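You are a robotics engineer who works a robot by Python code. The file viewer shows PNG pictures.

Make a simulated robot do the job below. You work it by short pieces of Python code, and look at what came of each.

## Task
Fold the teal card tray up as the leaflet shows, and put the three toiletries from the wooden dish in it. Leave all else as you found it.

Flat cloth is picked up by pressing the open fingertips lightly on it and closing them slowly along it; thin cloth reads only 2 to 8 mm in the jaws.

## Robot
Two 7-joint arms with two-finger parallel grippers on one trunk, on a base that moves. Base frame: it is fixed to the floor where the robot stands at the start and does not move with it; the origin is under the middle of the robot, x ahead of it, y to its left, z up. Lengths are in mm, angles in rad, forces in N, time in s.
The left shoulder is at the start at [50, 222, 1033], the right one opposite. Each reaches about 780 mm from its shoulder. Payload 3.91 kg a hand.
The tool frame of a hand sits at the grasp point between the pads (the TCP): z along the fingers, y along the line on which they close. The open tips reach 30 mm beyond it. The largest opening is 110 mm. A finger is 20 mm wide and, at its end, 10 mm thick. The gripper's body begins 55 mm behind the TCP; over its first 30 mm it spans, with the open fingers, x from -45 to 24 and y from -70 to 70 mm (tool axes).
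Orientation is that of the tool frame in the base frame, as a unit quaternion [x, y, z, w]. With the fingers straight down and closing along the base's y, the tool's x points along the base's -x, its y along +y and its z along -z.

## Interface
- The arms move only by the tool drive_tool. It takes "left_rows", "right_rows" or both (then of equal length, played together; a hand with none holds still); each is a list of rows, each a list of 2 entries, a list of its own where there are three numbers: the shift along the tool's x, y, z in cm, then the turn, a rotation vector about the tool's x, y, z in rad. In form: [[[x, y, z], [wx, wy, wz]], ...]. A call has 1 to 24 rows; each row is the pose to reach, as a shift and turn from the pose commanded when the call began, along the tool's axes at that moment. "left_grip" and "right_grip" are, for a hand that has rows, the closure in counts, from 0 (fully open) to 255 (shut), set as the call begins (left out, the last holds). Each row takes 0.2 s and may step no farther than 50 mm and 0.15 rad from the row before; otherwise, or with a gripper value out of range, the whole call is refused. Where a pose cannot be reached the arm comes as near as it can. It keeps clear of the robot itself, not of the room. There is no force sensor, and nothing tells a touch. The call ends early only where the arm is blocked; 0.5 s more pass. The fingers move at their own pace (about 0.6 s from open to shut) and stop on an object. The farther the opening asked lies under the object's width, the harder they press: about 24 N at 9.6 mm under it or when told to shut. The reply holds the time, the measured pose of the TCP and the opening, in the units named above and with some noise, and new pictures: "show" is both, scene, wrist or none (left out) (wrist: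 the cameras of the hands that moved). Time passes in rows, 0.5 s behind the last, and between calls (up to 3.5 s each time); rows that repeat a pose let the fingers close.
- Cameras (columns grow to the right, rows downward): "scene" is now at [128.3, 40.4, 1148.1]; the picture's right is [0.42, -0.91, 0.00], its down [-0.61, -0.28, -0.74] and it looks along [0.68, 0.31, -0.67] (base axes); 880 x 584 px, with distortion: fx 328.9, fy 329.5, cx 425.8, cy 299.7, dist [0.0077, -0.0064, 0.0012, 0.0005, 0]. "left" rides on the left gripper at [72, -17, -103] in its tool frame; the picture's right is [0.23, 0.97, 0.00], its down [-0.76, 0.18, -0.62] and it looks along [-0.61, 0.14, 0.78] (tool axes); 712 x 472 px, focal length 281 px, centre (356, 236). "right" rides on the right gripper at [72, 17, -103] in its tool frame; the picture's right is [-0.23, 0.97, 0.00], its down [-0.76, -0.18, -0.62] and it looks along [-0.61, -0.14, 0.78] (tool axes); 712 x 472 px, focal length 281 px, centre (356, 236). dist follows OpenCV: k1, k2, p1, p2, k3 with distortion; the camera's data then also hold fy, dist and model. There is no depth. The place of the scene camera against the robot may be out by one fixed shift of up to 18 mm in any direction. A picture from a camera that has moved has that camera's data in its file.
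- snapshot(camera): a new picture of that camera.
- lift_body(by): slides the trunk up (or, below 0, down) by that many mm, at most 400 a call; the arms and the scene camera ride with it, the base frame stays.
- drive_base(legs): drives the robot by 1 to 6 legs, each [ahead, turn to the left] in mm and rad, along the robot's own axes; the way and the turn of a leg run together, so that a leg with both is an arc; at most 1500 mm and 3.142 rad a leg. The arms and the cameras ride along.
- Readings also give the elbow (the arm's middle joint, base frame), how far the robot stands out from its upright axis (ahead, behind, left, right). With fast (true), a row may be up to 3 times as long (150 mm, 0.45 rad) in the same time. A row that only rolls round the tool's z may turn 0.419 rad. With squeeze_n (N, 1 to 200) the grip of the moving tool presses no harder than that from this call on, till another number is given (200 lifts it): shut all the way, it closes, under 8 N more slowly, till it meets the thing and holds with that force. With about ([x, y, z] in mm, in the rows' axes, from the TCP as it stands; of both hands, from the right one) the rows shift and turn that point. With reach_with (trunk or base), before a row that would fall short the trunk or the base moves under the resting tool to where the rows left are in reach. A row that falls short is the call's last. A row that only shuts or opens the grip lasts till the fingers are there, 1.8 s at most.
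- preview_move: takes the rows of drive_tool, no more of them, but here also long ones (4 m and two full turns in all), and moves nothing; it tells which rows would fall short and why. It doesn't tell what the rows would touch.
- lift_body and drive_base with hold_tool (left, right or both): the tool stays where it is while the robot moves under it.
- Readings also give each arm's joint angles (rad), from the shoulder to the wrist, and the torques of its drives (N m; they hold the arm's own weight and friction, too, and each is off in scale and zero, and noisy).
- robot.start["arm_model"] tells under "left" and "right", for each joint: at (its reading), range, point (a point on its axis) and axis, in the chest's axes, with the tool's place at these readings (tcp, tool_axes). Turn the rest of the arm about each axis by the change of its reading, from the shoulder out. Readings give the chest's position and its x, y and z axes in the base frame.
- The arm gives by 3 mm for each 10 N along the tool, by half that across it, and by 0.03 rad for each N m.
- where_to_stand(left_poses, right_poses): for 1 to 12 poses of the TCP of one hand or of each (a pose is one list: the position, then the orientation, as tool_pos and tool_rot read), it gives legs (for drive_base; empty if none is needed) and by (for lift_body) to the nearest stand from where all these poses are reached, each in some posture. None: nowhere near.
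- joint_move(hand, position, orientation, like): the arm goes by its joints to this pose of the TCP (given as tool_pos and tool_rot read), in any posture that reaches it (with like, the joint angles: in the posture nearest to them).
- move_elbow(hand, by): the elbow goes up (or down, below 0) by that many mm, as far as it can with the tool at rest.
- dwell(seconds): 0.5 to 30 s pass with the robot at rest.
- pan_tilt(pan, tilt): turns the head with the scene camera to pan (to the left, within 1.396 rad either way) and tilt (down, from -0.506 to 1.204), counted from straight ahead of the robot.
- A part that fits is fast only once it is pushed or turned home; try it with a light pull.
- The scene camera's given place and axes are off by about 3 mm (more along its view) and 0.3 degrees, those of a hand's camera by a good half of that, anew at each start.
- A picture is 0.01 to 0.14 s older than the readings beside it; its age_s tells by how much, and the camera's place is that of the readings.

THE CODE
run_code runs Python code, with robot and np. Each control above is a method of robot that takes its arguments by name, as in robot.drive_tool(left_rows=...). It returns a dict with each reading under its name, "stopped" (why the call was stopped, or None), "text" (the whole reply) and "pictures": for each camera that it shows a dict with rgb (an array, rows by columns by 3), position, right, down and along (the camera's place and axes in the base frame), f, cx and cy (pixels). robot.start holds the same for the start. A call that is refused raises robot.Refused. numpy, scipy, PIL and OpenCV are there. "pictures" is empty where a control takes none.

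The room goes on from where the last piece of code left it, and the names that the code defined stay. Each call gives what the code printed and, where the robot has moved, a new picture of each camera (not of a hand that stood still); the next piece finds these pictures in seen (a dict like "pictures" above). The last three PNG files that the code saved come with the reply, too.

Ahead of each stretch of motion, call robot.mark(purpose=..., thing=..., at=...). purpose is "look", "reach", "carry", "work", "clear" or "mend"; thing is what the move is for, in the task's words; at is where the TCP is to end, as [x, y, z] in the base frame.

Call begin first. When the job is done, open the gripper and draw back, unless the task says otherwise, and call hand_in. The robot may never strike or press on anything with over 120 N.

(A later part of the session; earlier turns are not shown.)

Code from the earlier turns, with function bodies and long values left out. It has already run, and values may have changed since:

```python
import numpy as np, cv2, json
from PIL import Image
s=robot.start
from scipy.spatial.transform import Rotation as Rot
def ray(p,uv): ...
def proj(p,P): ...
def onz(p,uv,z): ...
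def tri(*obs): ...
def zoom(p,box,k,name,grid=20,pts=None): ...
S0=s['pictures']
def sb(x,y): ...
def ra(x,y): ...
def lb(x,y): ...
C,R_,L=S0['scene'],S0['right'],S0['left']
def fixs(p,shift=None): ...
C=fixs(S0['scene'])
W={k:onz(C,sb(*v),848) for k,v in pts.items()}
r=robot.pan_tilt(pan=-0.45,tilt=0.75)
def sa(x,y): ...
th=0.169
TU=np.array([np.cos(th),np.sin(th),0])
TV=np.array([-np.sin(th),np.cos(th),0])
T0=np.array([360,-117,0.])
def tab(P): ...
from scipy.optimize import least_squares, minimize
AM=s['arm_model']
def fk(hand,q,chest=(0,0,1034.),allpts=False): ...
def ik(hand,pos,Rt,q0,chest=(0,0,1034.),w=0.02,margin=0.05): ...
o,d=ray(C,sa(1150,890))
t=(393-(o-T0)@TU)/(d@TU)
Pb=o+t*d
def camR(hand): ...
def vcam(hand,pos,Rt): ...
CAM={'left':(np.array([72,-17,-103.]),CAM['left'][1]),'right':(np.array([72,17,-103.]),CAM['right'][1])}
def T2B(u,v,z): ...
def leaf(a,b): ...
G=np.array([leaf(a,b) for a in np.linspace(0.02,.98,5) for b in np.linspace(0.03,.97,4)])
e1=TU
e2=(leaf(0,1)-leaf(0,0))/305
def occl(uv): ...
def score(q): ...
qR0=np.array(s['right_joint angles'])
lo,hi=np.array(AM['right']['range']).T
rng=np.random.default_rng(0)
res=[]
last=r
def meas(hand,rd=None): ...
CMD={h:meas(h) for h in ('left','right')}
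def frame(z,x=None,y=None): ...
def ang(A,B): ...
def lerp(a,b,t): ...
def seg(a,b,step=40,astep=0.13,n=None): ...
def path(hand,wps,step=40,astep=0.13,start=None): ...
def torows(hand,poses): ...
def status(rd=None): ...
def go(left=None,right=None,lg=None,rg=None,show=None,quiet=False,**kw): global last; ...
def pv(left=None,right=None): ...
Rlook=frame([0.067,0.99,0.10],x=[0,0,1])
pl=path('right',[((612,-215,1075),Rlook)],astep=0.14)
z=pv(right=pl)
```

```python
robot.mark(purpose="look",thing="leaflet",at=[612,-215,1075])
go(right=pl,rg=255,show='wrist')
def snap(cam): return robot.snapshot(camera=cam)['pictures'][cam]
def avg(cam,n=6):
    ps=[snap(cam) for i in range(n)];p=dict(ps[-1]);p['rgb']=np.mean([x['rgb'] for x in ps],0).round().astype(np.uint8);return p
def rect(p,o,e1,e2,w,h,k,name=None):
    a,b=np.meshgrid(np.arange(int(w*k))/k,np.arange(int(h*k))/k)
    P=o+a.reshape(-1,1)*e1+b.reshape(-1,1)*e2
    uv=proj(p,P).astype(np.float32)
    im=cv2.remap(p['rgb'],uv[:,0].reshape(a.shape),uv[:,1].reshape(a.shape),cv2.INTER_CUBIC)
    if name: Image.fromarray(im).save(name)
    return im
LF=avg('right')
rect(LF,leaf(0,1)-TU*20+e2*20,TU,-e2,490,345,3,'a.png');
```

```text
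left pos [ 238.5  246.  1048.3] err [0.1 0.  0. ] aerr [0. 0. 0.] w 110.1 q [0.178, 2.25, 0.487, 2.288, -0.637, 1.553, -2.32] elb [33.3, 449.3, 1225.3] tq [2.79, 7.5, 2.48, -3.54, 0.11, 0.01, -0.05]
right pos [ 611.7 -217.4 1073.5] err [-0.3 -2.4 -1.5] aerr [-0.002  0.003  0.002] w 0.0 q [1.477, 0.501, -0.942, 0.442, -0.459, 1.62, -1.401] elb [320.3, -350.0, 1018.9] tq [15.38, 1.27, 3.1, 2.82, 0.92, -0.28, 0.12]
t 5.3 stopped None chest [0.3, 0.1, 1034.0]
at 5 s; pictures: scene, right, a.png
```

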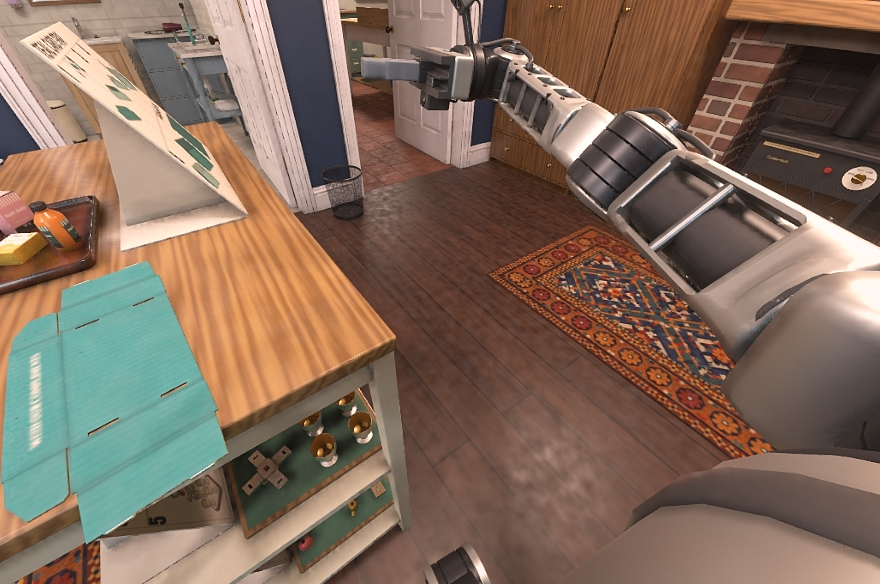

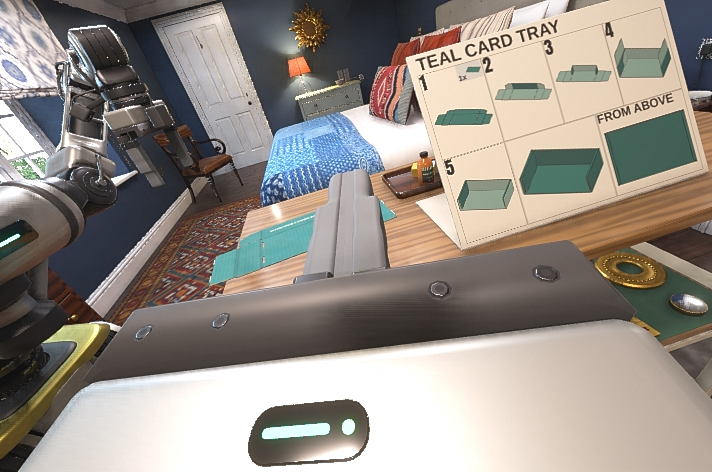

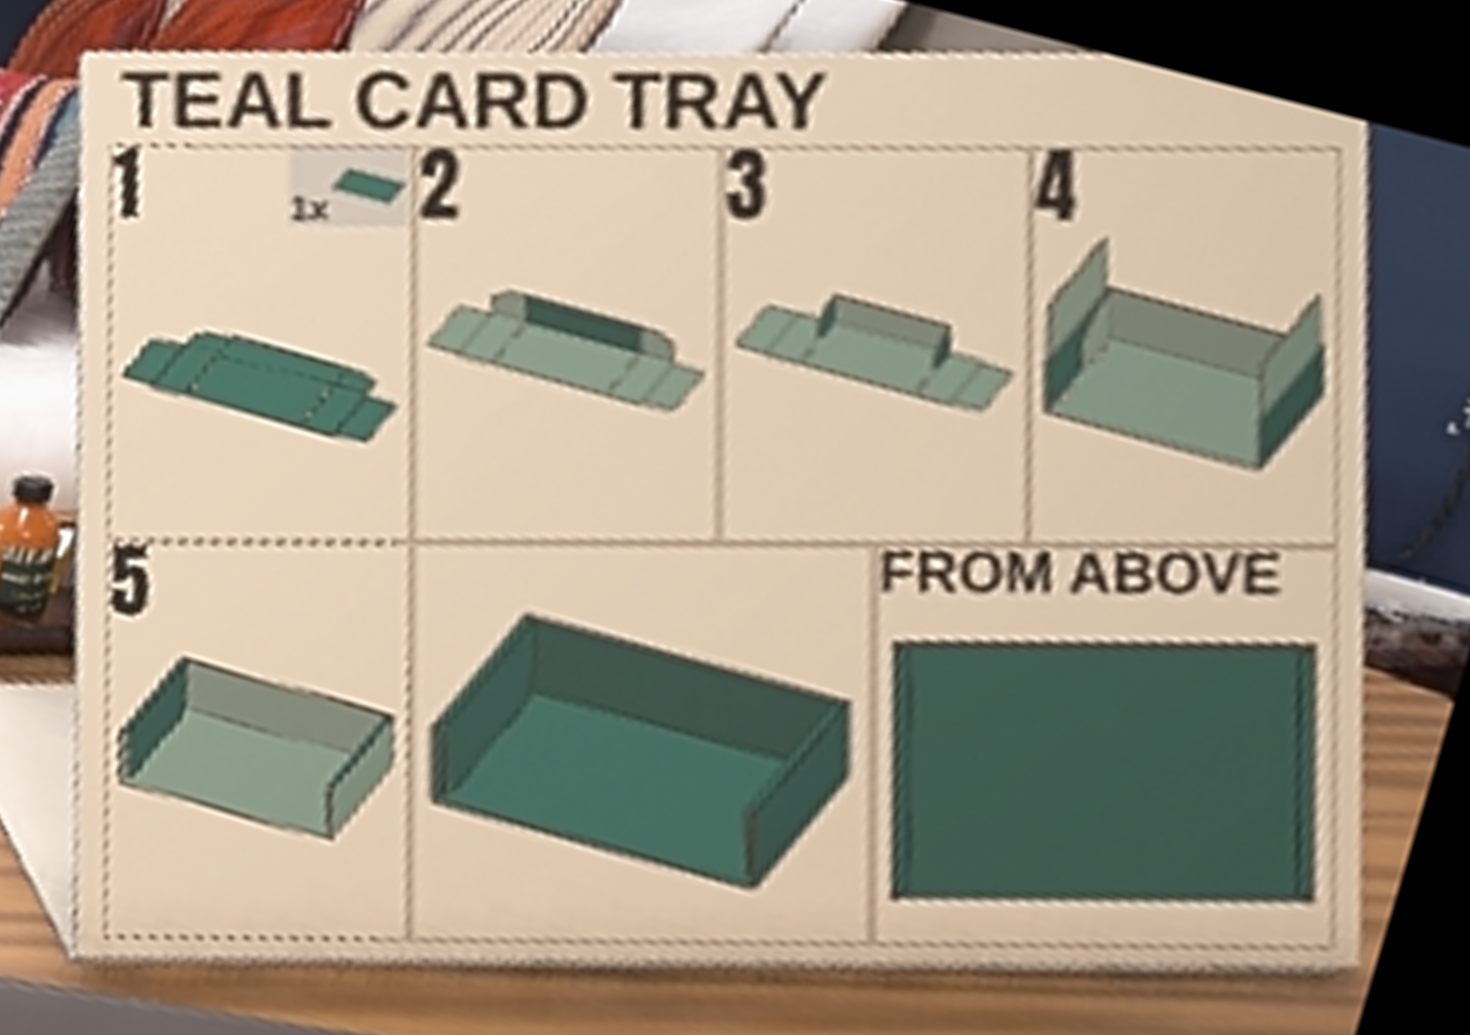

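```python
C3=fixs(avg('scene'))
bth=0.2705;BU=np.array([np.cos(bth),np.sin(bth),0]);BV=np.array([-np.sin(bth),np.cos(bth),0])
B0=(W['baseNR']+W['baseFR'])/2
def grid(im,x0,y0,k,name,st=10,ysign=-1):
    a=im.copy();h,w=a.shape[:2]
    for x in range(int(np.ceil(x0/st))*st,int(x0+w/k),st):
        X=int((x-x0)*k);cv2.line(a,(X,0),(X,8),(255,255,0),1)
        if x%(2*st)==0: cv2.putText(a,str(x),(X-12,20),0,.4,(255,255,0),1)
    for j in range(-200,200):
        y=j*st;Y=int((y-y0)*ysign*k)
        if 0<=Y<h:
            cv2.line(a,(0,Y),(8,Y),(255,255,0),1)
            if y%(2*st)==0: cv2.putText(a,str(y),(10,Y+4),0,.4,(255,255,0),1)
    Image.fromarray(a).save(name)
grid(rect(R_,B0+BU*-210+BV*175,BU,-BV,200,190,6),-210,175,6,'a.png')
grid(rect(C3,B0+BU*-210+BV*175,BU,-BV,420,190,3.5),-210,175,3.5,'b.png')
zoom(LF,(190,130,470,300),5,'c.png')
```

```text
at 5 s; pictures: a.png, b.png, c.png
```

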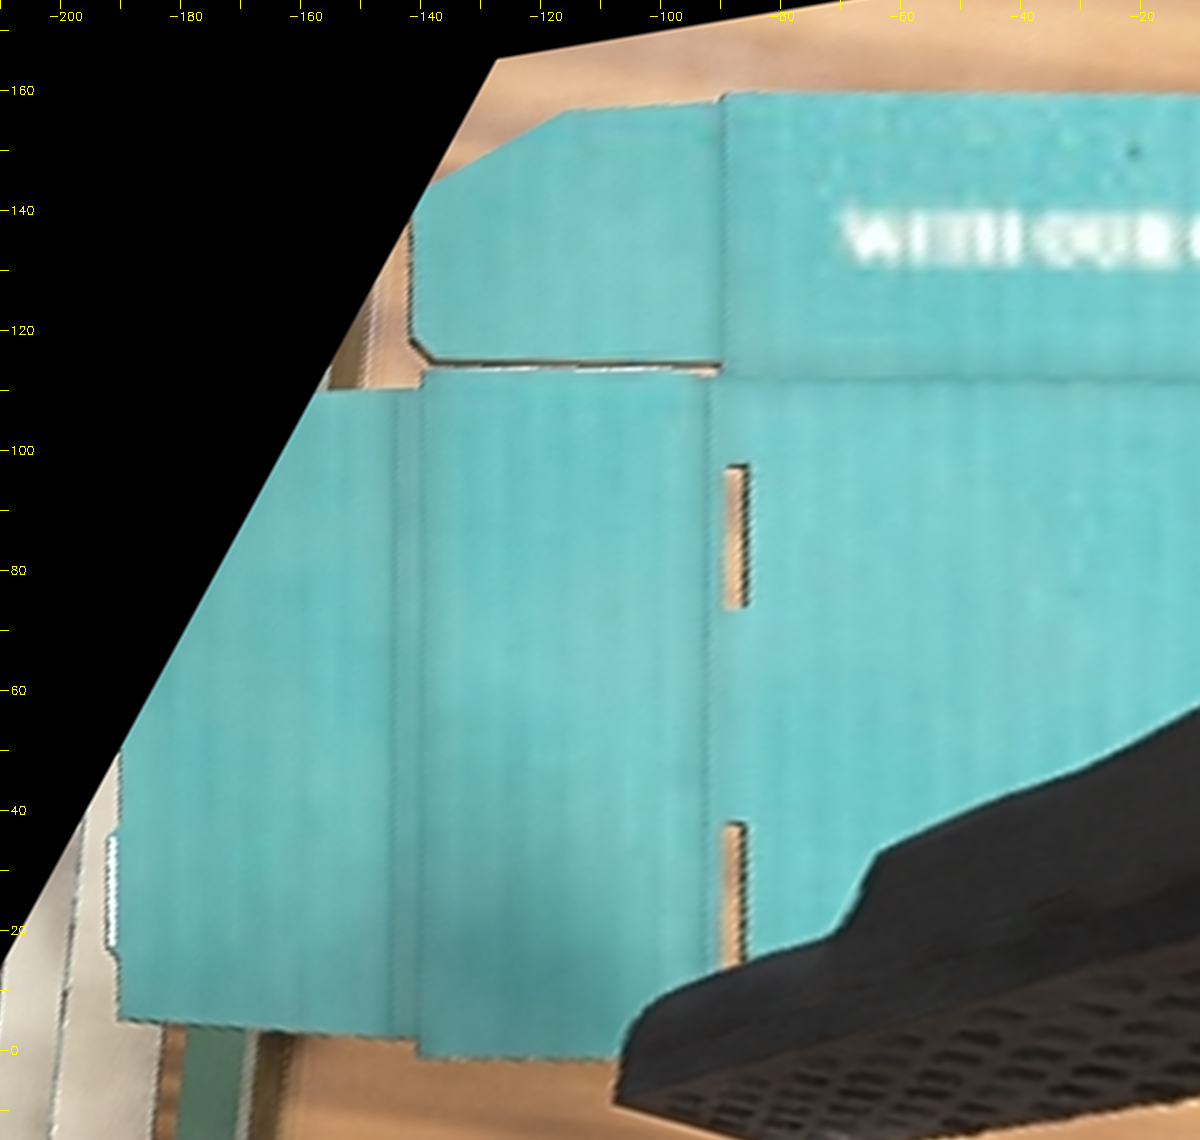

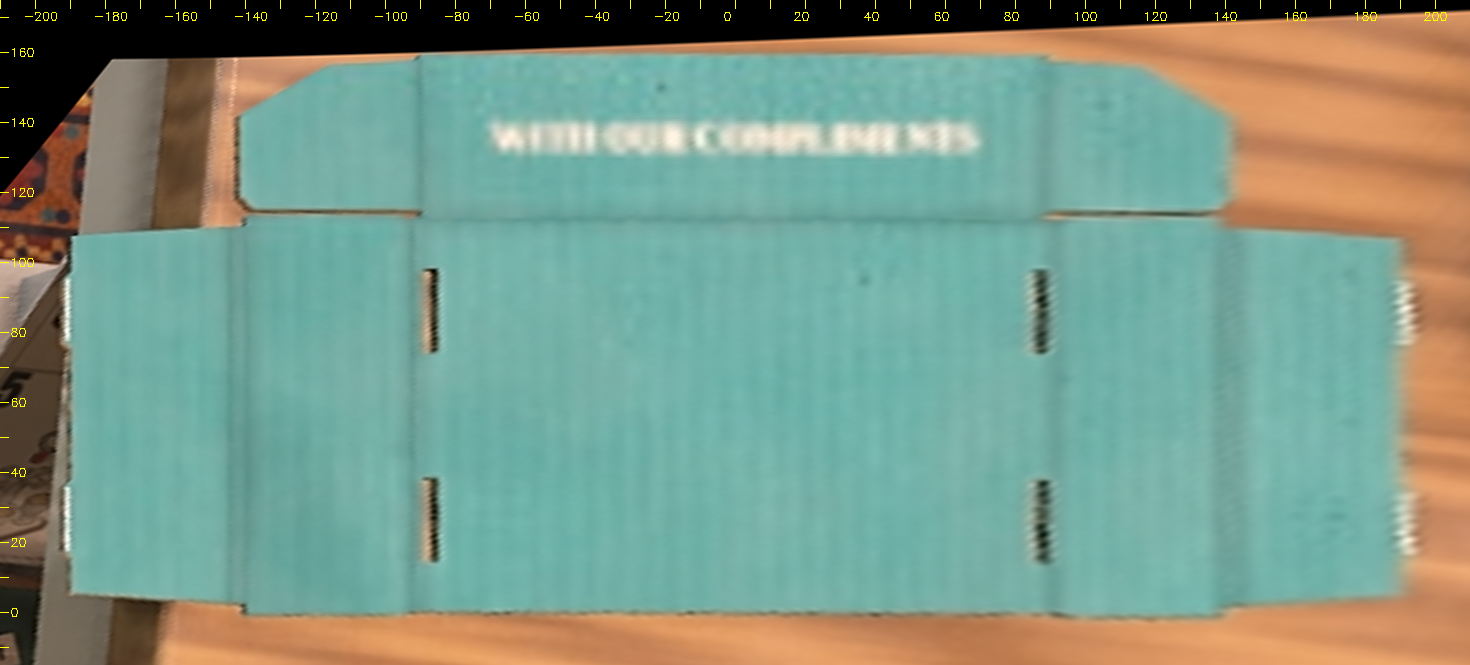

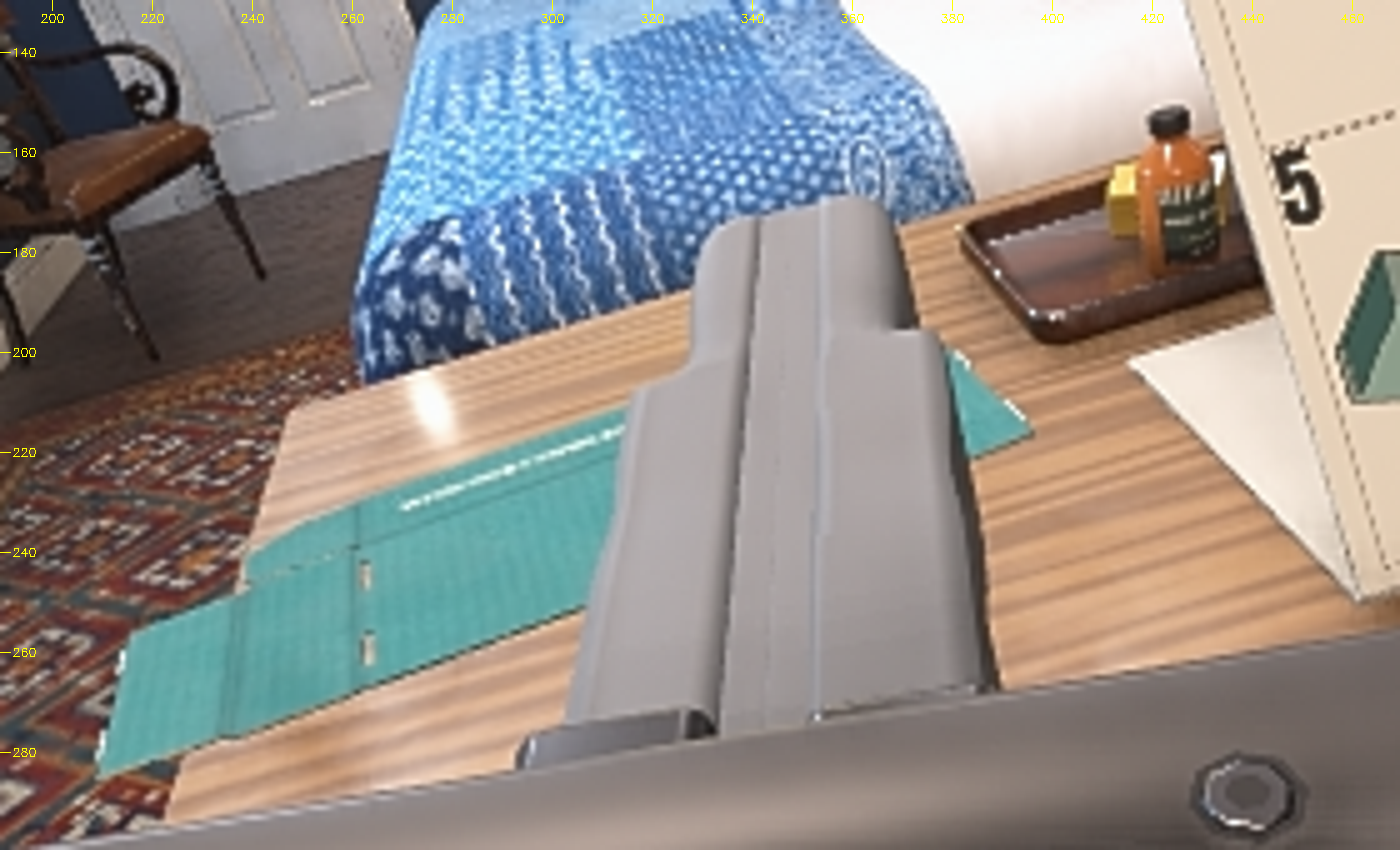

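```python
for k,uv,z in [('skirt1',(100,316),0),('skirt2',(193,203),0),('chairleg',(221,201),0),('chairleg2',(243,185),0),('bedfoot',(262,204),100),('wood',(85,318),0),('wood2',(50,292),0),('base',(108,328),250)]:
    P=onz(LF,uv,z);print(k,P,tab(P))
zoom(LF,(0,0,280,472),3,'a.png')
```

```text
skirt1 [-1505.388  1179.748     0.   ] [-1620.703  1592.026     0.   ]
skirt2 [-1761.211  3226.1       0.   ] [-1528.693  3652.253     0.   ]
chairleg [-1277.611  3033.181     0.   ] [-1084.431  3380.743     0.   ]
chairleg2 [-1117.625  3477.754     0.   ] [-851.948 3792.073    0.   ]
bedfoot [-500.381 2341.261  100.   ] [-434.652 2567.952  100.   ]
wood [-1641.67   1194.197     0.   ] [-1752.614  1629.192     0.   ]
wood2 [-2438.229  1694.558     0.   ] [-2453.666  2256.403     0.   ]
base [-892.624  729.798  250.   ] [-1092.349  1045.421   250.   ]
at 5 s; pictures: a.png
```

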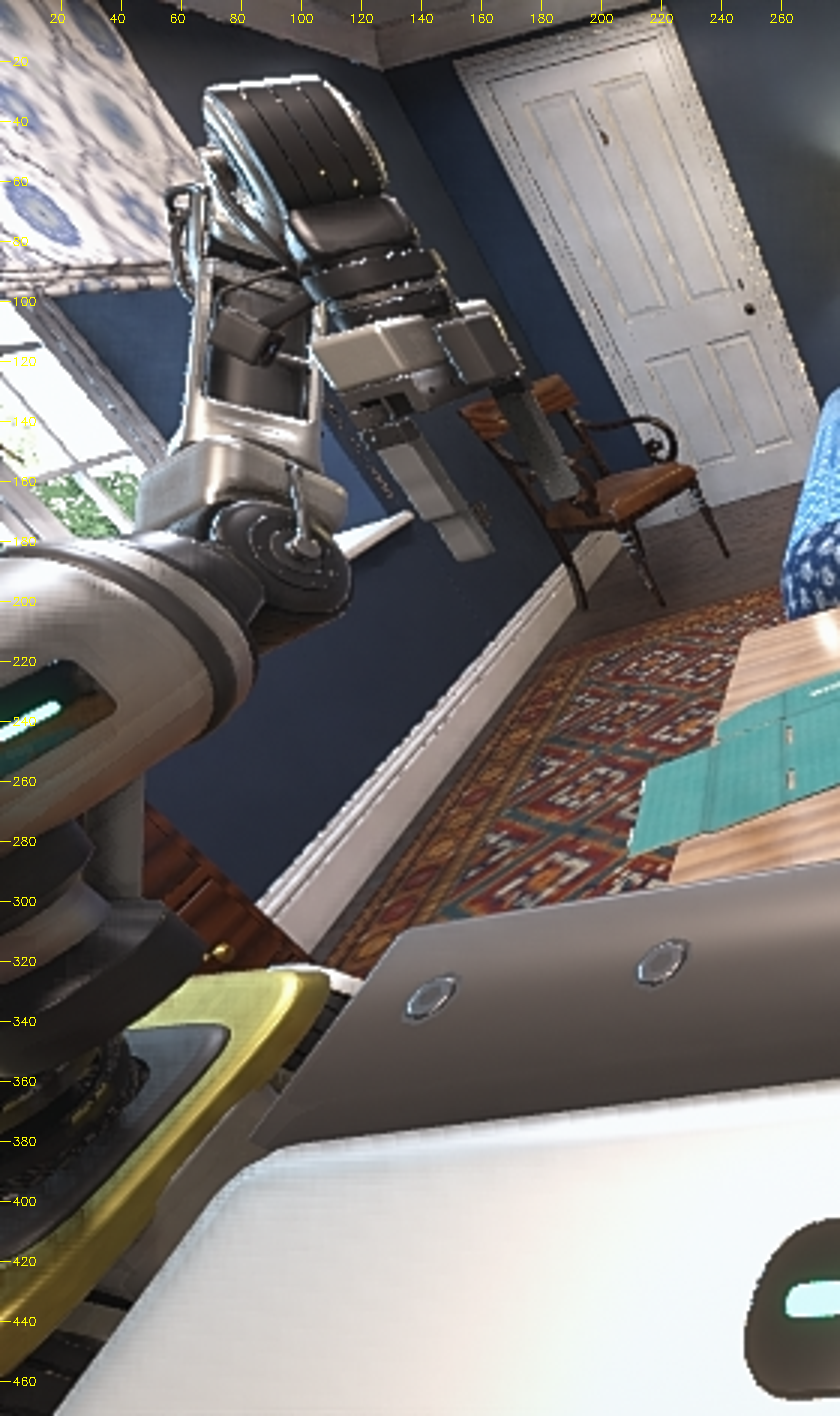

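```python
Z=np.array([0,0,1.])
def Rz(a): return Rot.from_rotvec([0,0,a]).as_matrix()
def Rax(ax,a): return Rot.from_rotvec(np.array(ax,float)/np.linalg.norm(ax)*a).as_matrix()
RD=np.diag([-1.,1,-1])
def down(yaw): return Rz(yaw)@RD
Pst=B0+66*BV; Pen=T2B(31,205,848)
print(Pst,Pen,tab(Pst))
y0=bth+np.pi/2;y1=th
def at(P,z): return np.array([P[0],P[1],z],float)
p1=path('left',[(at(Pst,905),down(y0))])
p2=path('left',[(at(Pst,877),down(y0),12)],start=p1[-1])
p3=path('left',[(at(Pen,876),down(y1),12,0.1)],start=p2[-1])
print(len(p1),len(p2),len(p3));pv(left=p1+p2+p3)
q=np.array(last['left_joint angles'])
for p in (p1+p2+p3)[::4]:
    q,e,a=ik('left',p[0],p[1],q);print(q,round(e,1))
```

```text
[466.212 175.515 848.   ] [356.078  90.294 848.   ] [153.899 270.483 848.   ]
15 3 17
left hand would fall short: row 24 (row 24: joint 1, 2 at its end (1 is at the shoulder); short by 9.0 mm and 0.105 rad; another posture of the arm reaches the last pose; with reach_with the robot looks for a place from which the rows are in reach)
[ 0.125  2.301  0.461  2.275 -0.654  1.476 -2.228] 0.0
[-0.11   2.516  0.414  2.177 -0.663  1.213 -1.831] 0.0
[-0.458  2.516  0.593  2.016 -0.829  1.182 -1.241] 0.0
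[-0.827  2.516  0.846  1.798 -1.027  1.256 -0.682] 0.0
[-1.081  2.516  1.032  1.679 -1.194  1.312 -0.404] 0.0
[-1.099  2.513  1.056  1.765 -1.231  1.294 -0.605] 0.0
[-1.102  2.516  1.095  1.868 -1.255  1.291 -0.882] 0.6
[-1.102  2.516  1.131  1.972 -1.274  1.278 -1.161] 3.8
[-1.102  2.516  1.166  2.071 -1.29   1.257 -1.447] 8.9
at 5 s; pictures: scene
```

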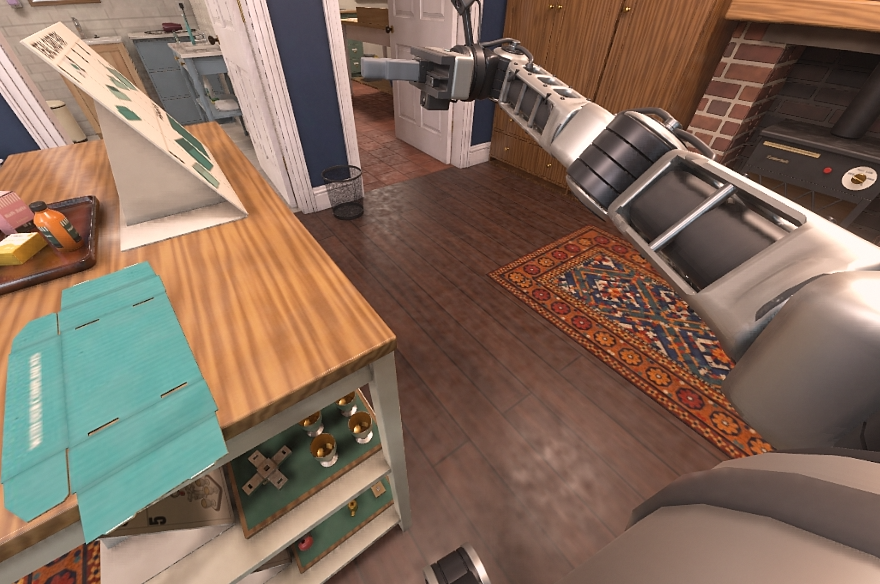

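```python
def postures(hand,pose,chest=(0,0,1034.),n=40,seed=0,Rb=None):
    lo,hi=np.array(AM[hand]['range']).T;rng=np.random.default_rng(seed);out=[]
    for i in range(n):
        q,e,a=ik(hand,pose[0],pose[1],rng.uniform(lo,hi),chest,w=0.001)
        if e<1 and a<.01: out.append(q)
    return out
Q=postures('left',(at(Pst,935),down(y0)))
for q in sorted(Q,key=lambda q:q[1]):
    print(q,fk('left',q,allpts=True)[2][3].round())
```

```text
[ 2.4    0.429 -2.489  1.641 -0.793  1.163 -0.616] [ 248.  335. 1226.]
[ 2.261  0.555 -2.254  1.641  2.145 -1.304  2.645] [ 259.  366. 1190.]
[ 1.471  0.638 -1.128  1.641  1.513 -1.957  2.814] [ 299.  385. 1017.]
[ 1.471  0.639 -1.129  1.641 -1.629  1.957 -0.327] [ 299.  385. 1018.]
[ 2.097  0.64  -2.007  1.641  1.98  -1.449  2.724] [ 270.  386. 1152.]
[ 1.495  0.647 -1.164  1.641  1.533 -1.935  2.815] [ 298.  387. 1023.]
[ 1.52   0.655 -1.199  1.641 -1.588  1.913 -0.325] [ 297.  389. 1029.]
[ 1.642  0.684 -1.371  1.641 -1.497  1.811 -0.328] [ 292.  395. 1055.]
[ 1.657  0.686 -1.392  1.641 -1.486  1.799 -0.329] [ 292.  396. 1058.]
[ 1.692  0.69  -1.441  1.641  1.681 -1.77   2.809] [ 290.  396. 1066.]
[-1.102  2.482  1.217  1.641  1.932 -1.496  2.744] [ 273.  390. 1139.]
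[-1.062  2.495  1.16   1.641 -1.176  1.464 -0.411] [ 271.  387. 1148.]
[-1.023  2.51   1.103  1.641 -1.142  1.431 -0.425] [ 269.  384. 1157.]
[-1.019  2.511  1.098  1.641 -1.139  1.428 -0.427] [ 268.  383. 1158.]
[-1.014  2.513  1.089  1.641  2.008 -1.423  2.712] [ 268.  383. 1159.]
[-1.012  2.514  1.087  1.641  2.01  -1.421  2.712] [ 268.  383. 1159.]
[-1.009  2.516  1.082  1.641  2.012 -1.419  2.71 ] [ 268.  382. 1160.]
at 5 s; pictures: none, as the robot has not moved
```

```python
q0=np.array(last['left_joint angles'])
qg,e,a=ik('left',at(Pst,935),down(y0),np.array([1.8,0.69,-1.6,1.64,-1.38,1.7,-0.35]));print(qg,e,a)
for t in np.linspace(0,1,9):
    p,Rr,PP=fk('left',q0+(qg-q0)*t,allpts=True);print(p.round(),Rr[:,2].round(2),PP[3].round())
q=qg
for p in (p2+p3)[::3]:
    q,e,a=ik('left',p[0],p[1],q);print(q,round(e,1))
```

```text
[ 1.802  0.695 -1.592  1.641 -1.384  1.684 -0.345] 1.6862838049352753e-06 2.100285655720958e-08
[ 238.  245. 1049.] [ 0.  0. -1.] [  33.  448. 1228.]
[ 261.  286. 1054.] [ 0.09 -0.18 -0.98] [  15.  483. 1174.]
[ 285.  316. 1041.] [ 0.14 -0.34 -0.93] [  20.  508. 1115.]
[ 315.  326. 1015.] [ 0.14 -0.46 -0.88] [  47.  519. 1064.]
[350. 311. 987.] [ 0.09 -0.53 -0.84] [  93.  517. 1026.]
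[385. 278. 963.] [ 0.02 -0.53 -0.85] [ 148.  503. 1010.]
[415. 235. 945.] [-0.05 -0.44 -0.9 ] [ 204.  477. 1016.]
[441. 198. 935.] [-0.06 -0.26 -0.96] [ 252.  441. 1044.]
[466. 176. 935.] [-0. -0. -1.] [ 285.  397. 1089.]
[ 1.736  0.708 -1.627  1.674 -1.441  1.609 -0.336] 0.0
[ 1.704  0.711 -1.641  1.711 -1.469  1.574 -0.402] 0.0
[ 1.701  0.707 -1.63   1.791 -1.469  1.574 -0.612] 0.0
[ 1.698  0.695 -1.619  1.865 -1.468  1.575 -0.821] 0.0
[ 1.694  0.676 -1.607  1.932 -1.467  1.575 -1.029] 0.0
[ 1.689  0.649 -1.595  1.993 -1.466  1.576 -1.237] 0.0
[ 1.684  0.615 -1.582  2.048 -1.464  1.576 -1.442] 0.0
at 5 s; pictures: none, as the robot has not moved
```

```python
def jm(hand,pose,like=None):
    global last
    a=dict(hand=hand,position=[float(x) for x in pose[0]],orientation=Rot.from_matrix(pose[1]).as_quat().tolist())
    if like is not None: a['like']=[float(x) for x in like]
    last=robot.joint_move(**a);CMD[hand]=(np.array(pose[0],float),pose[1]);status()
robot.mark(purpose="reach",thing="teal card tray (flat), its floor",at=at(Pst,877).tolist())
last=robot.pan_tilt(pan=0.05,tilt=0.87)
jm('left',(at(Pst,935),down(y0)),qg)
go(left=path('left',[(at(Pst,888),None,25),(at(Pst,877),None,6)]))
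```

```text
left pos [466.2 176.4 934. ] err [-0.   0.9 -1. ] aerr [ 0.    -0.003  0.003] w 110.1 q [1.772, 0.698, -1.553, 1.644, -1.408, 1.703, -0.339] elb [285.1, 397.0, 1083.7] tq [11.74, -0.23, 5.82, -0.55, 0.16, -0.02, -0.1]
right pos [ 612.2 -215.6 1072.2] err [ 0.2 -0.6 -2.8] aerr [-0.     0.001  0.002] w 0.0 q [1.468, 0.504, -0.941, 0.454, -0.459, 1.614, -1.403] elb [316.4, -350.9, 1018.6] tq [16.42, 1.26, 3.29, 2.3, 1.01, -0.15, 0.19]
t 10.5 stopped None chest [-0.9, 0.9, 1036.3]
left pos [464.9 176.4 882.1] err [-1.3  0.9  5.1] aerr [-0.003 -0.    -0.001] w 109.9 q [1.672, 0.717, -1.59, 1.688, -1.487, 1.604, -0.328] elb [287.2, 405.6, 1058.5] tq [7.65, -1.91, 2.8, -0.28, -0.06, -0.31, -0.01]
right pos [ 611.8 -216.1 1073.6] err [-0.2 -1.1 -1.4] aerr [-0.001  0.     0.003] w 0.0 q [1.468, 0.504, -0.941, 0.454, -0.459, 1.614, -1.403] elb [318.1, -349.3, 1022.1] tq [15.39, 0.96, 3.36, 2.56, 1.01, -0.18, 0.15]
t 11.6 stopped None chest [-0.4, -0.1, 1034.1]
at 12 s; pictures: scene, left
```

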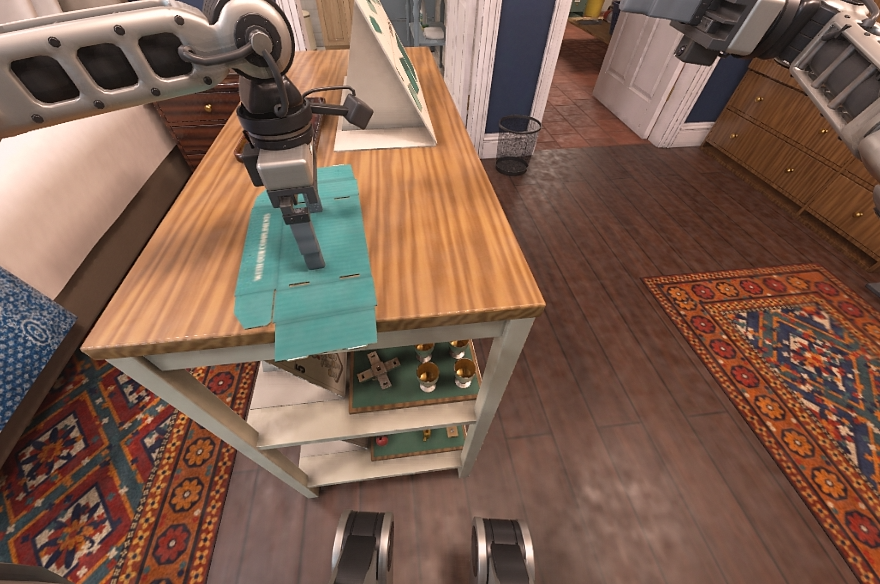

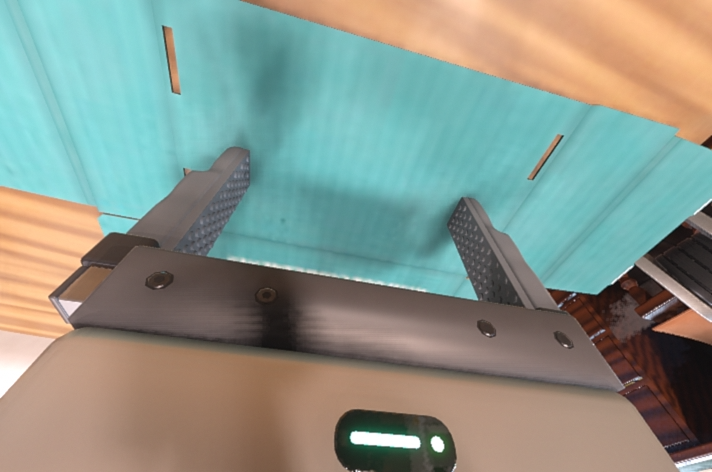

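```python
La=seen['left']
robot.mark(purpose="work",thing="teal card tray: slide its front edge over the table's end",at=at(Pen,880).tolist())
p3=path('left',[(at(Pen,879),down(y1),12,0.1)],start=(at(Pst,879),down(y0)))
go(left=p3[:7])
```

```text
left pos [421.8 140.  881.1] err [ 0.9 -0.4  2.1] aerr [ 0.003 -0.001 -0.001] w 109.9 q [1.677, 0.691, -1.58, 1.859, -1.477, 1.607, -0.82] elb [291.0, 397.3, 1059.5] tq [7.84, -1.79, 3.31, 0.08, 0.65, -0.17, -0.13]
right pos [ 612.2 -216.  1073.3] err [ 0.2 -1.  -1.7] aerr [-0.002  0.001 -0.   ] w 0.0 q [1.47, 0.504, -0.941, 0.454, -0.459, 1.614, -1.403] elb [317.3, -352.5, 1018.4] tq [15.62, 0.88, 3.2, 2.68, 0.97, -0.23, 0.22]
t 13.5 stopped None chest [0.1, -0.7, 1033.8]
at 13 s; pictures: scene, left
```

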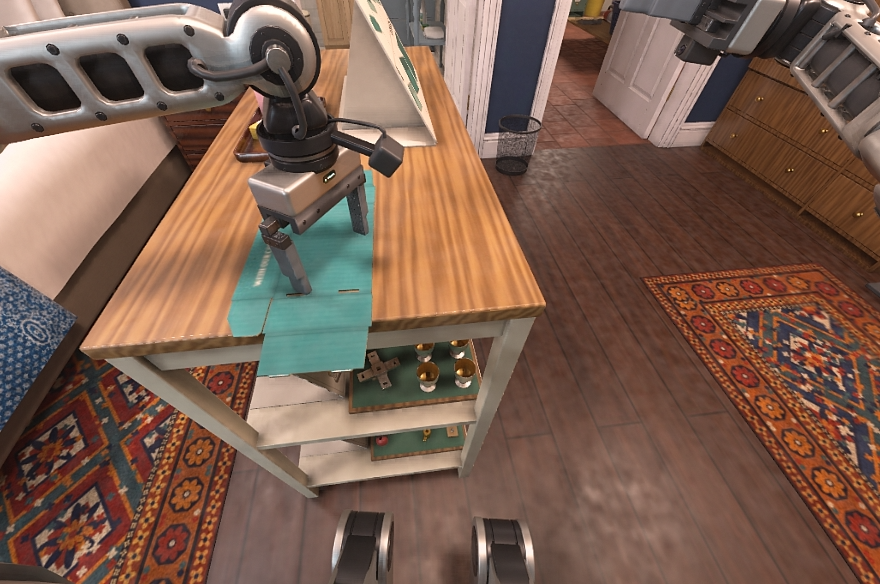

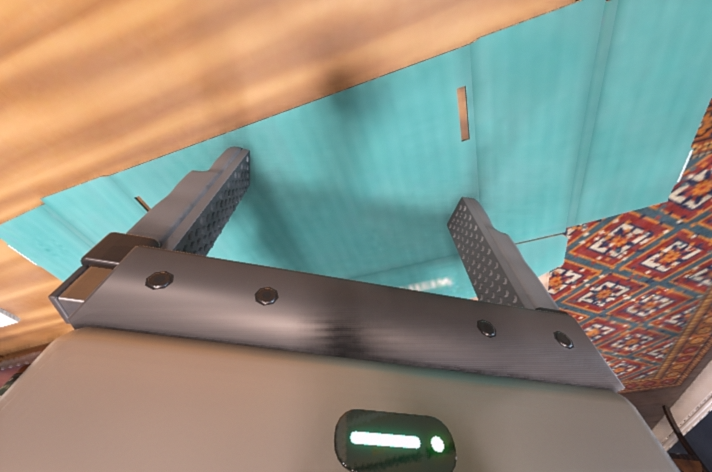

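```python
ZC=851.0
def fit2d(model,world):
    m=np.array(model,float);w=np.array(world)[:,:2];mc=m.mean(0);wc=w.mean(0)
    H=(m-mc).T@(w-wc);a=np.arctan2(H[0,1]-H[1,0],H[0,0]+H[1,1]);R2=Rz(a)[:2,:2];o=wc-R2@mc
    sc=np.sqrt(((w-wc)**2).sum()/((m-mc)**2).sum())
    return o,a,sc,np.linalg.norm(m@R2.T+o-w,axis=1).round(1)
def topview(p,name,u0=-130,u1=400,v0=-20,v1=520,k=2.4,z=None):
    # picture: right = -v, up = +u
    im=rect(p,T2B(u1,v1,ZC if z is None else z),-TV,-TU,v1-v0,u1-u0,k).copy()
    for v in range(int(np.ceil(v0/20))*20,v1,20):
        X=int((v1-v)*k);cv2.line(im,(X,0),(X,8),(255,255,0),1);cv2.putText(im,str(v),(X-12,20),0,.4,(255,255,0),1)
    for u in range(int(np.ceil(u0/20))*20,u1,20):
        Y=int((u1-u)*k);cv2.line(im,(0,Y),(8,Y),(255,255,0),1);cv2.putText(im,str(u),(10,Y+4),0,.4,(255,255,0),1)
    Image.fromarray(im).save(name)
Cs=fixs(seen['scene']);Lb=seen['left']
topview(Cs,'a.png');topview(Lb,'b.png')
grid(rect(La,at(B0,ZC)+BU*-210+BV*175,BU,-BV,420,190,3.5),-210,175,3.5,'c.png')
```

```text
at 13 s; pictures: a.png, b.png, c.png
```

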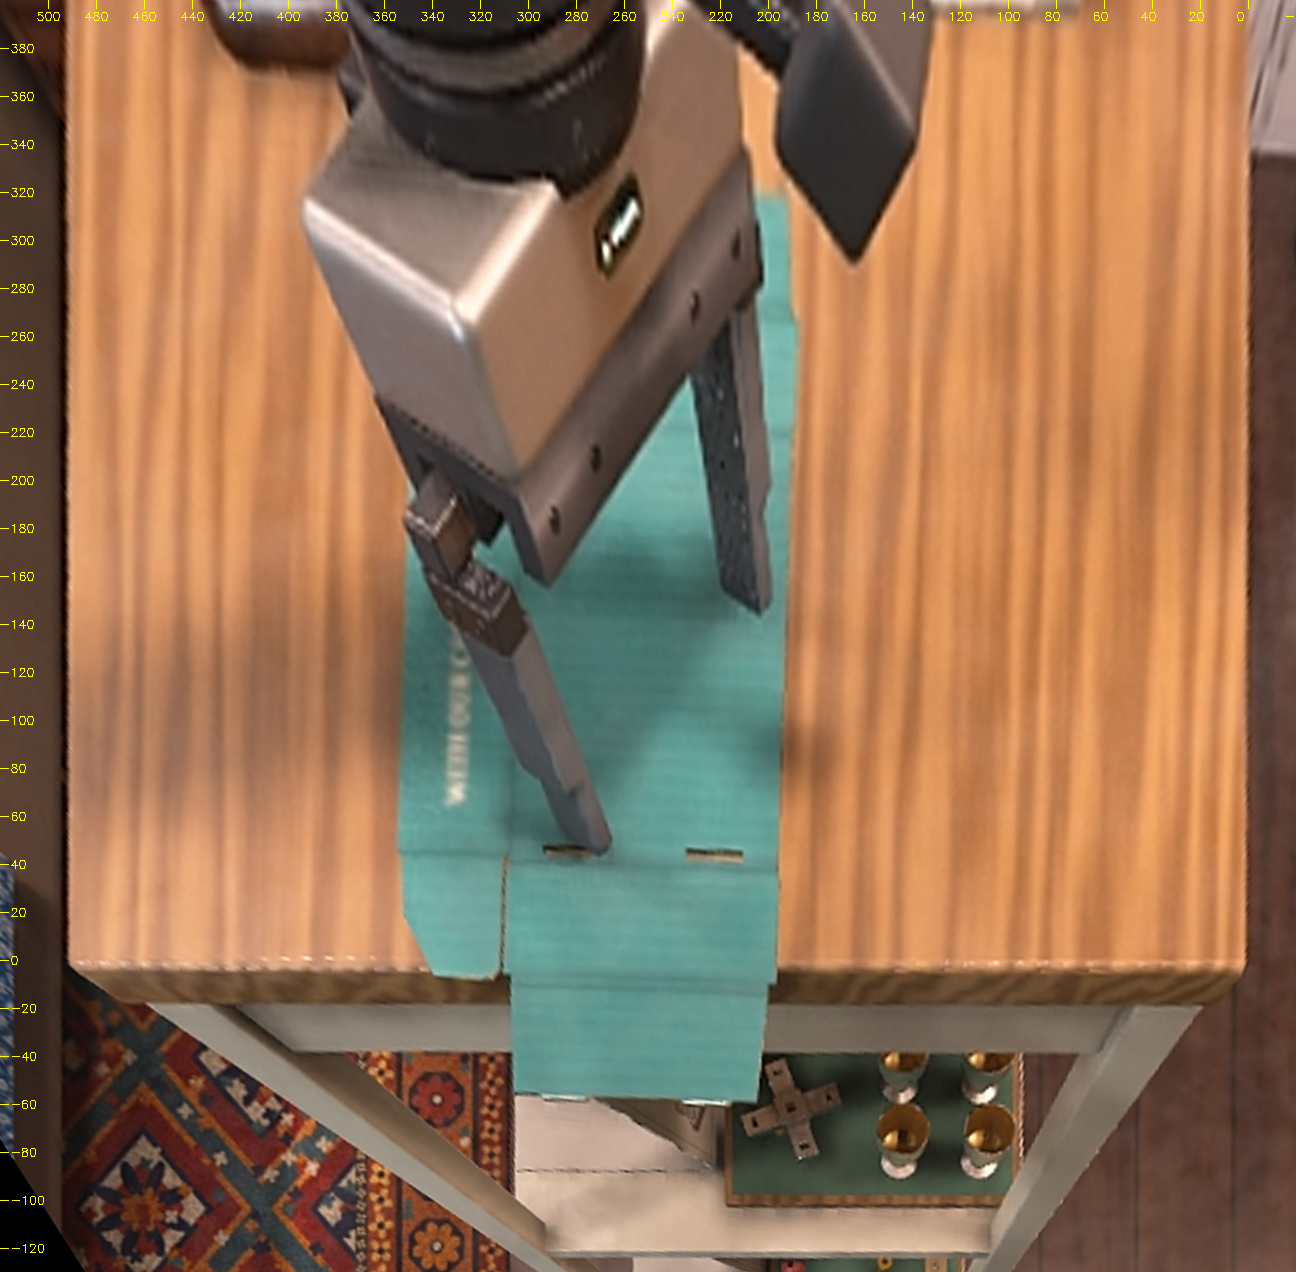

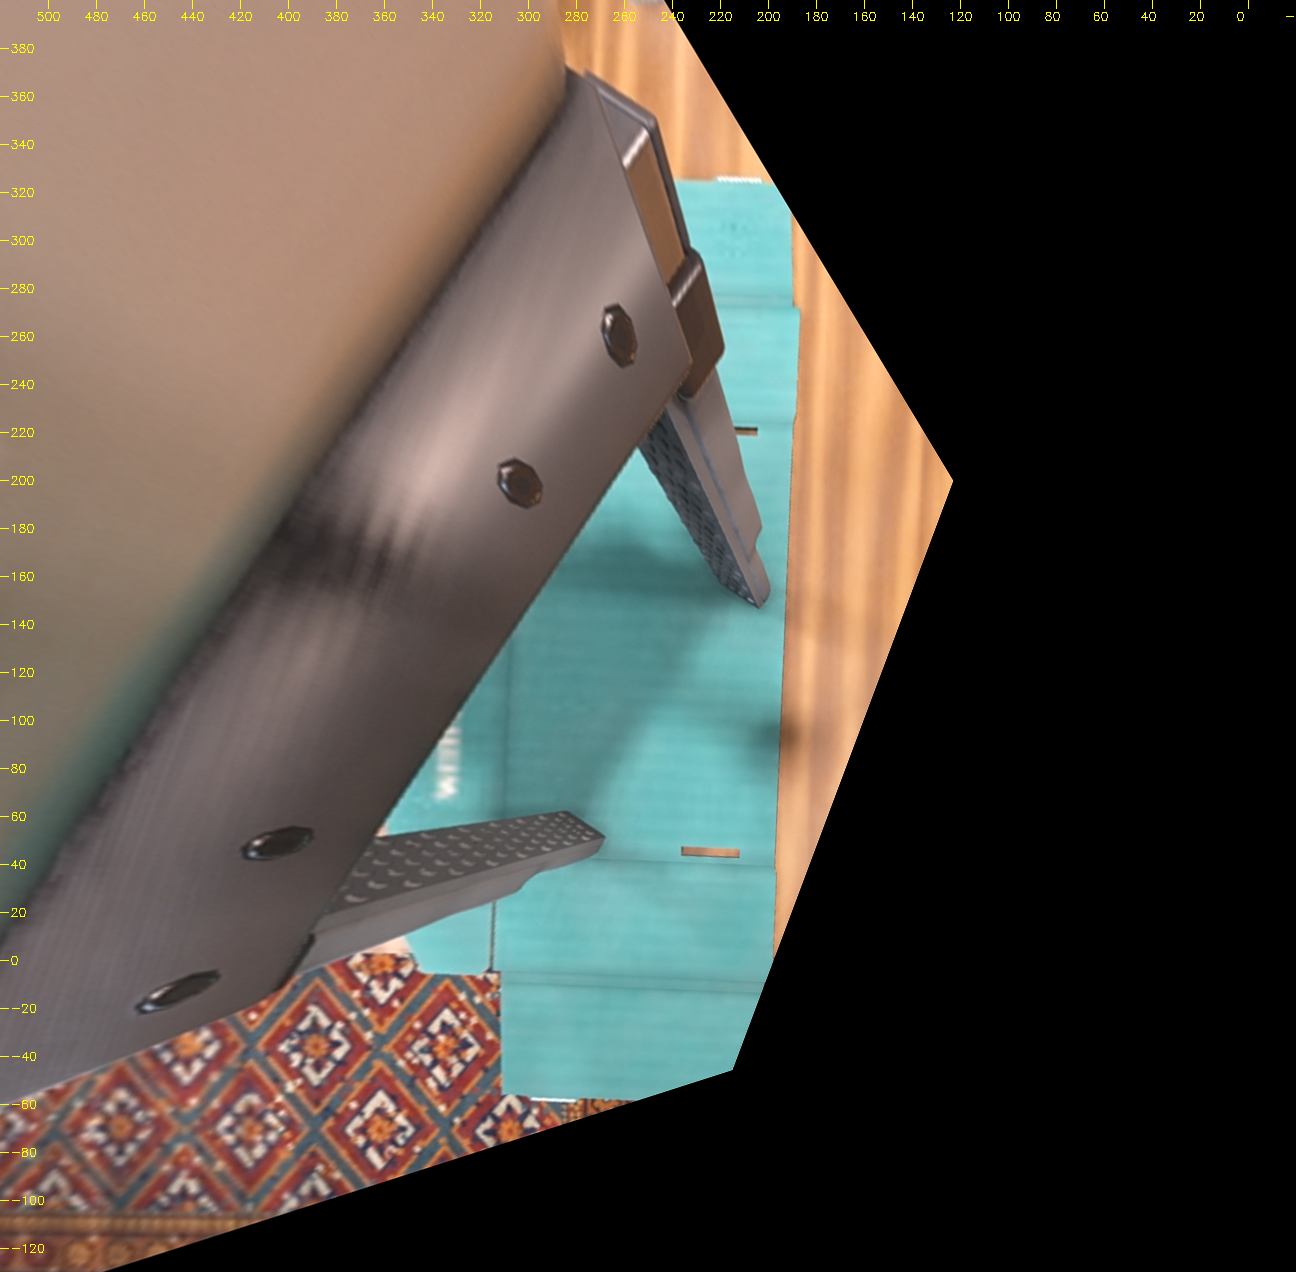

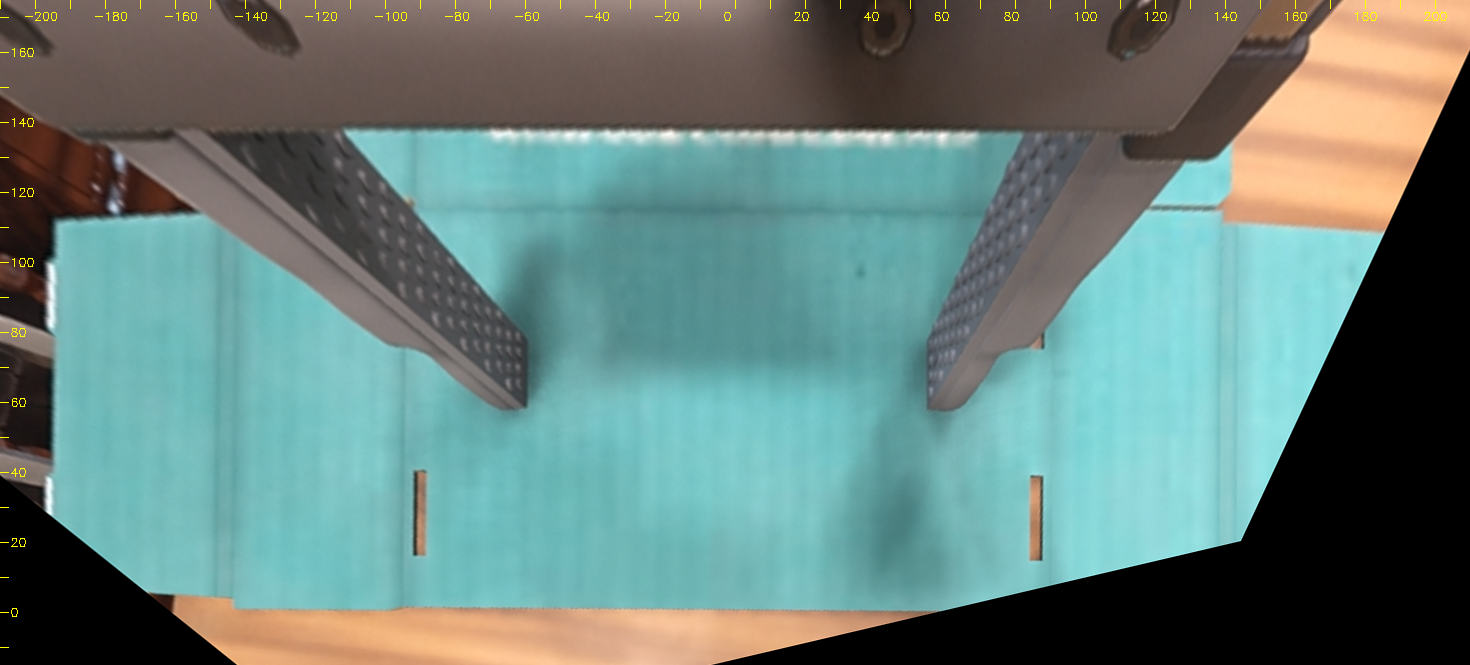

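```python
ZM=850.7
def hd(a): return np.cos(a)*TU+np.sin(a)*TV
def level(head,side):  # level hand, closing vertically; side=+1: camera on its left
    z=hd(head);return frame(z,x=side*np.cross(Z,z))
def track(hand,poses,base,q0=None,cz=1034.,verbose=False,seeds=None):
    bx,by,bh=base;Rb=Rz(bh);lo,hi=np.array(AM[hand]['range']).T
    loc=[(Rb.T@(p-np.array([bx,by,0])),Rb.T@Rr) for p,Rr in poses]
    if q0 is None:
        best=None
        for q5 in (-1.3,0,1.3):
          for q6 in (-.8,.8):
            for q7 in (-2.4,0,2.4):
                z=track(hand,poses,base,np.array([.6,.6,-.8,1.7,q5,q6,q7]),cz)
                if best is None or z[0]>best[0]: best=z
        return best
    q=np.array(q0,float);Qs=[];worst=9
    for p,Rr in loc:
        q,e,a=ik(hand,p,Rr,q,(0,0,cz));Qs.append(q)
        m=min((q-lo).min(),(hi-q).min())-e*.05-a*3;worst=min(worst,m)
    Qs=np.array(Qs)
    if len(Qs)>1 and np.abs(np.diff(Qs,axis=0)).max()>1.2: worst-=1
    return worst,Qs
class Blank:
    def __init__(s,O,h): s.O=np.array(O,float);s.h=h;s.A=np.array([np.cos(h),np.sin(h),0]);s.B=np.array([-np.sin(h),np.cos(h),0])
    def P(s,a,b,z=0): return s.O+s.A*a+s.B*b+Z*z
def forkpose(bl,sg,w,f,cam,r=30,depth=28,dz=0):
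    # sg=+1 right end; w wall angle; f flap angle relative to wall (strip takes half); cam=+1: camera outward at start
    def d(t): return sg*bl.A*np.cos(t)+Z*np.sin(t)
    P=bl.P(sg*91.5,depth-30,dz)+48*d(w)+4.5*d(w+f/2)+r*d(w+f)
    return P,frame(bl.B,x=cam*d(w+f))
base=(-149,-13,0.169)
bl=Blank(T2B(-38,235,ZM),th-np.pi/2)
for hand,sg in (('right',1),('left',-1)):
    for cam in (1,-1):
        ps=[forkpose(bl,sg,np.radians(w),np.radians(f),cam) for w,f in [(0,0),(30,0),(60,0),(90,0),(90,36),(90,72),(90,108),(90,145),(90,180)]]
        z=track(hand,ps,base);print(hand,cam,round(z[0],2),z[1][0],z[1][-1])
for h0 in (30,40):
  for side in (1,-1):
    ps=[(T2B(-58+t*25,204+t*221,ZM),level(np.radians(h0-88*t),side)) for t in np.linspace(0,1,6)]
    z=track('left',ps,base);print('swing',h0,side,round(z[0],2),z[1][0],z[1][-1])
```

```text
right 1 0.19 [-0.127  0.2   -0.503  2.243  2.288  0.726  2.409] [ 1.114  0.409 -1.784  2.127  2.596  1.79  -1.475]
right -1 0.19 [-0.148  0.161 -0.476  2.243 -0.839 -0.692  2.363] [ 1.076  0.415 -1.748  2.126 -0.571 -1.771 -1.506]
left 1 0.06 [-0.045  0.807 -0.538  2.305  2.358  0.87   2.93 ] [ 1.263  0.737 -1.964  2.295  2.584  1.683 -1.3  ]
left -1 0.07 [-0.263 -0.28   0.134  2.305  0.419 -0.515  0.964] [ 0.396  0.691 -1.046  2.295 -0.789 -1.256 -1.82 ]
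swing 30 1 0.24 [ 0.239 -0.159 -1.015  1.725 -1.449 -1.593 -0.412] [ 0.033  1.042 -0.259  1.809 -0.484  0.679 -0.104]
swing 30 -1 0.16 [ 0.184 -0.195 -0.967  1.725  1.637  1.526 -0.418] [ 0.046  1.065 -0.289  1.809  2.703 -0.668 -0.138]
swing 40 1 0.17 [ 0.324 -0.231 -1.023  1.577 -1.48  -1.777 -0.373] [-0.114  0.989 -0.137  1.937 -0.6    0.46  -0.035]
swing 40 -1 0.14 [ 0.28  -0.258 -0.982  1.577  1.611  1.725 -0.377] [-0.106  1.018 -0.165  1.938  2.613 -0.443 -0.093]
at 13 s; pictures: none, as the robot has not moved
```

```python
robot.mark(purpose="clear",thing="teal card tray",at=[400,130,945])
go(left=path('left',[(CMD['left'][0]+[0,0,20],None,20),((400,130,945),None)]),quiet=True)
def drive(legs,**kw):
    global last
    last=robot.drive_base(legs=legs,**kw)
    for h in CMD: CMD[h]=meas(h)
    print(last['robot x, y, heading'],last['stopped']);status()
robot.mark(purpose="reach",thing="teal card tray: stand square to the table's end",at=[222,182,945])
drive([[-155,0.169]])
```

```text
[-155.8, -11.5, 0.173] None
left pos [215.4 184.5 942.8] err [0. 0. 0.] aerr [0. 0. 0.] w 109.9 q [1.78, 0.672, -1.494, 1.892, -1.349, 1.716, -0.745] elb [62.9, 424.2, 1087.3] tq [10.4, -0.67, 5.28, -1.02, 0.08, -0.01, -0.06]
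right pos [ 485.  -119.2 1073. ] err [0. 0. 0.] aerr [0. 0. 0.] w 0.0 q [1.471, 0.503, -0.941, 0.45, -0.461, 1.616, -1.403] elb [219.5, -304.5, 1022.1] tq [15.53, 1.55, 3.31, 2.67, 0.97, -0.25, 0.2]
t 16.4 stopped None chest [-156.1, -12.6, 1034.5]
at 16 s; pictures: scene, right, left
```

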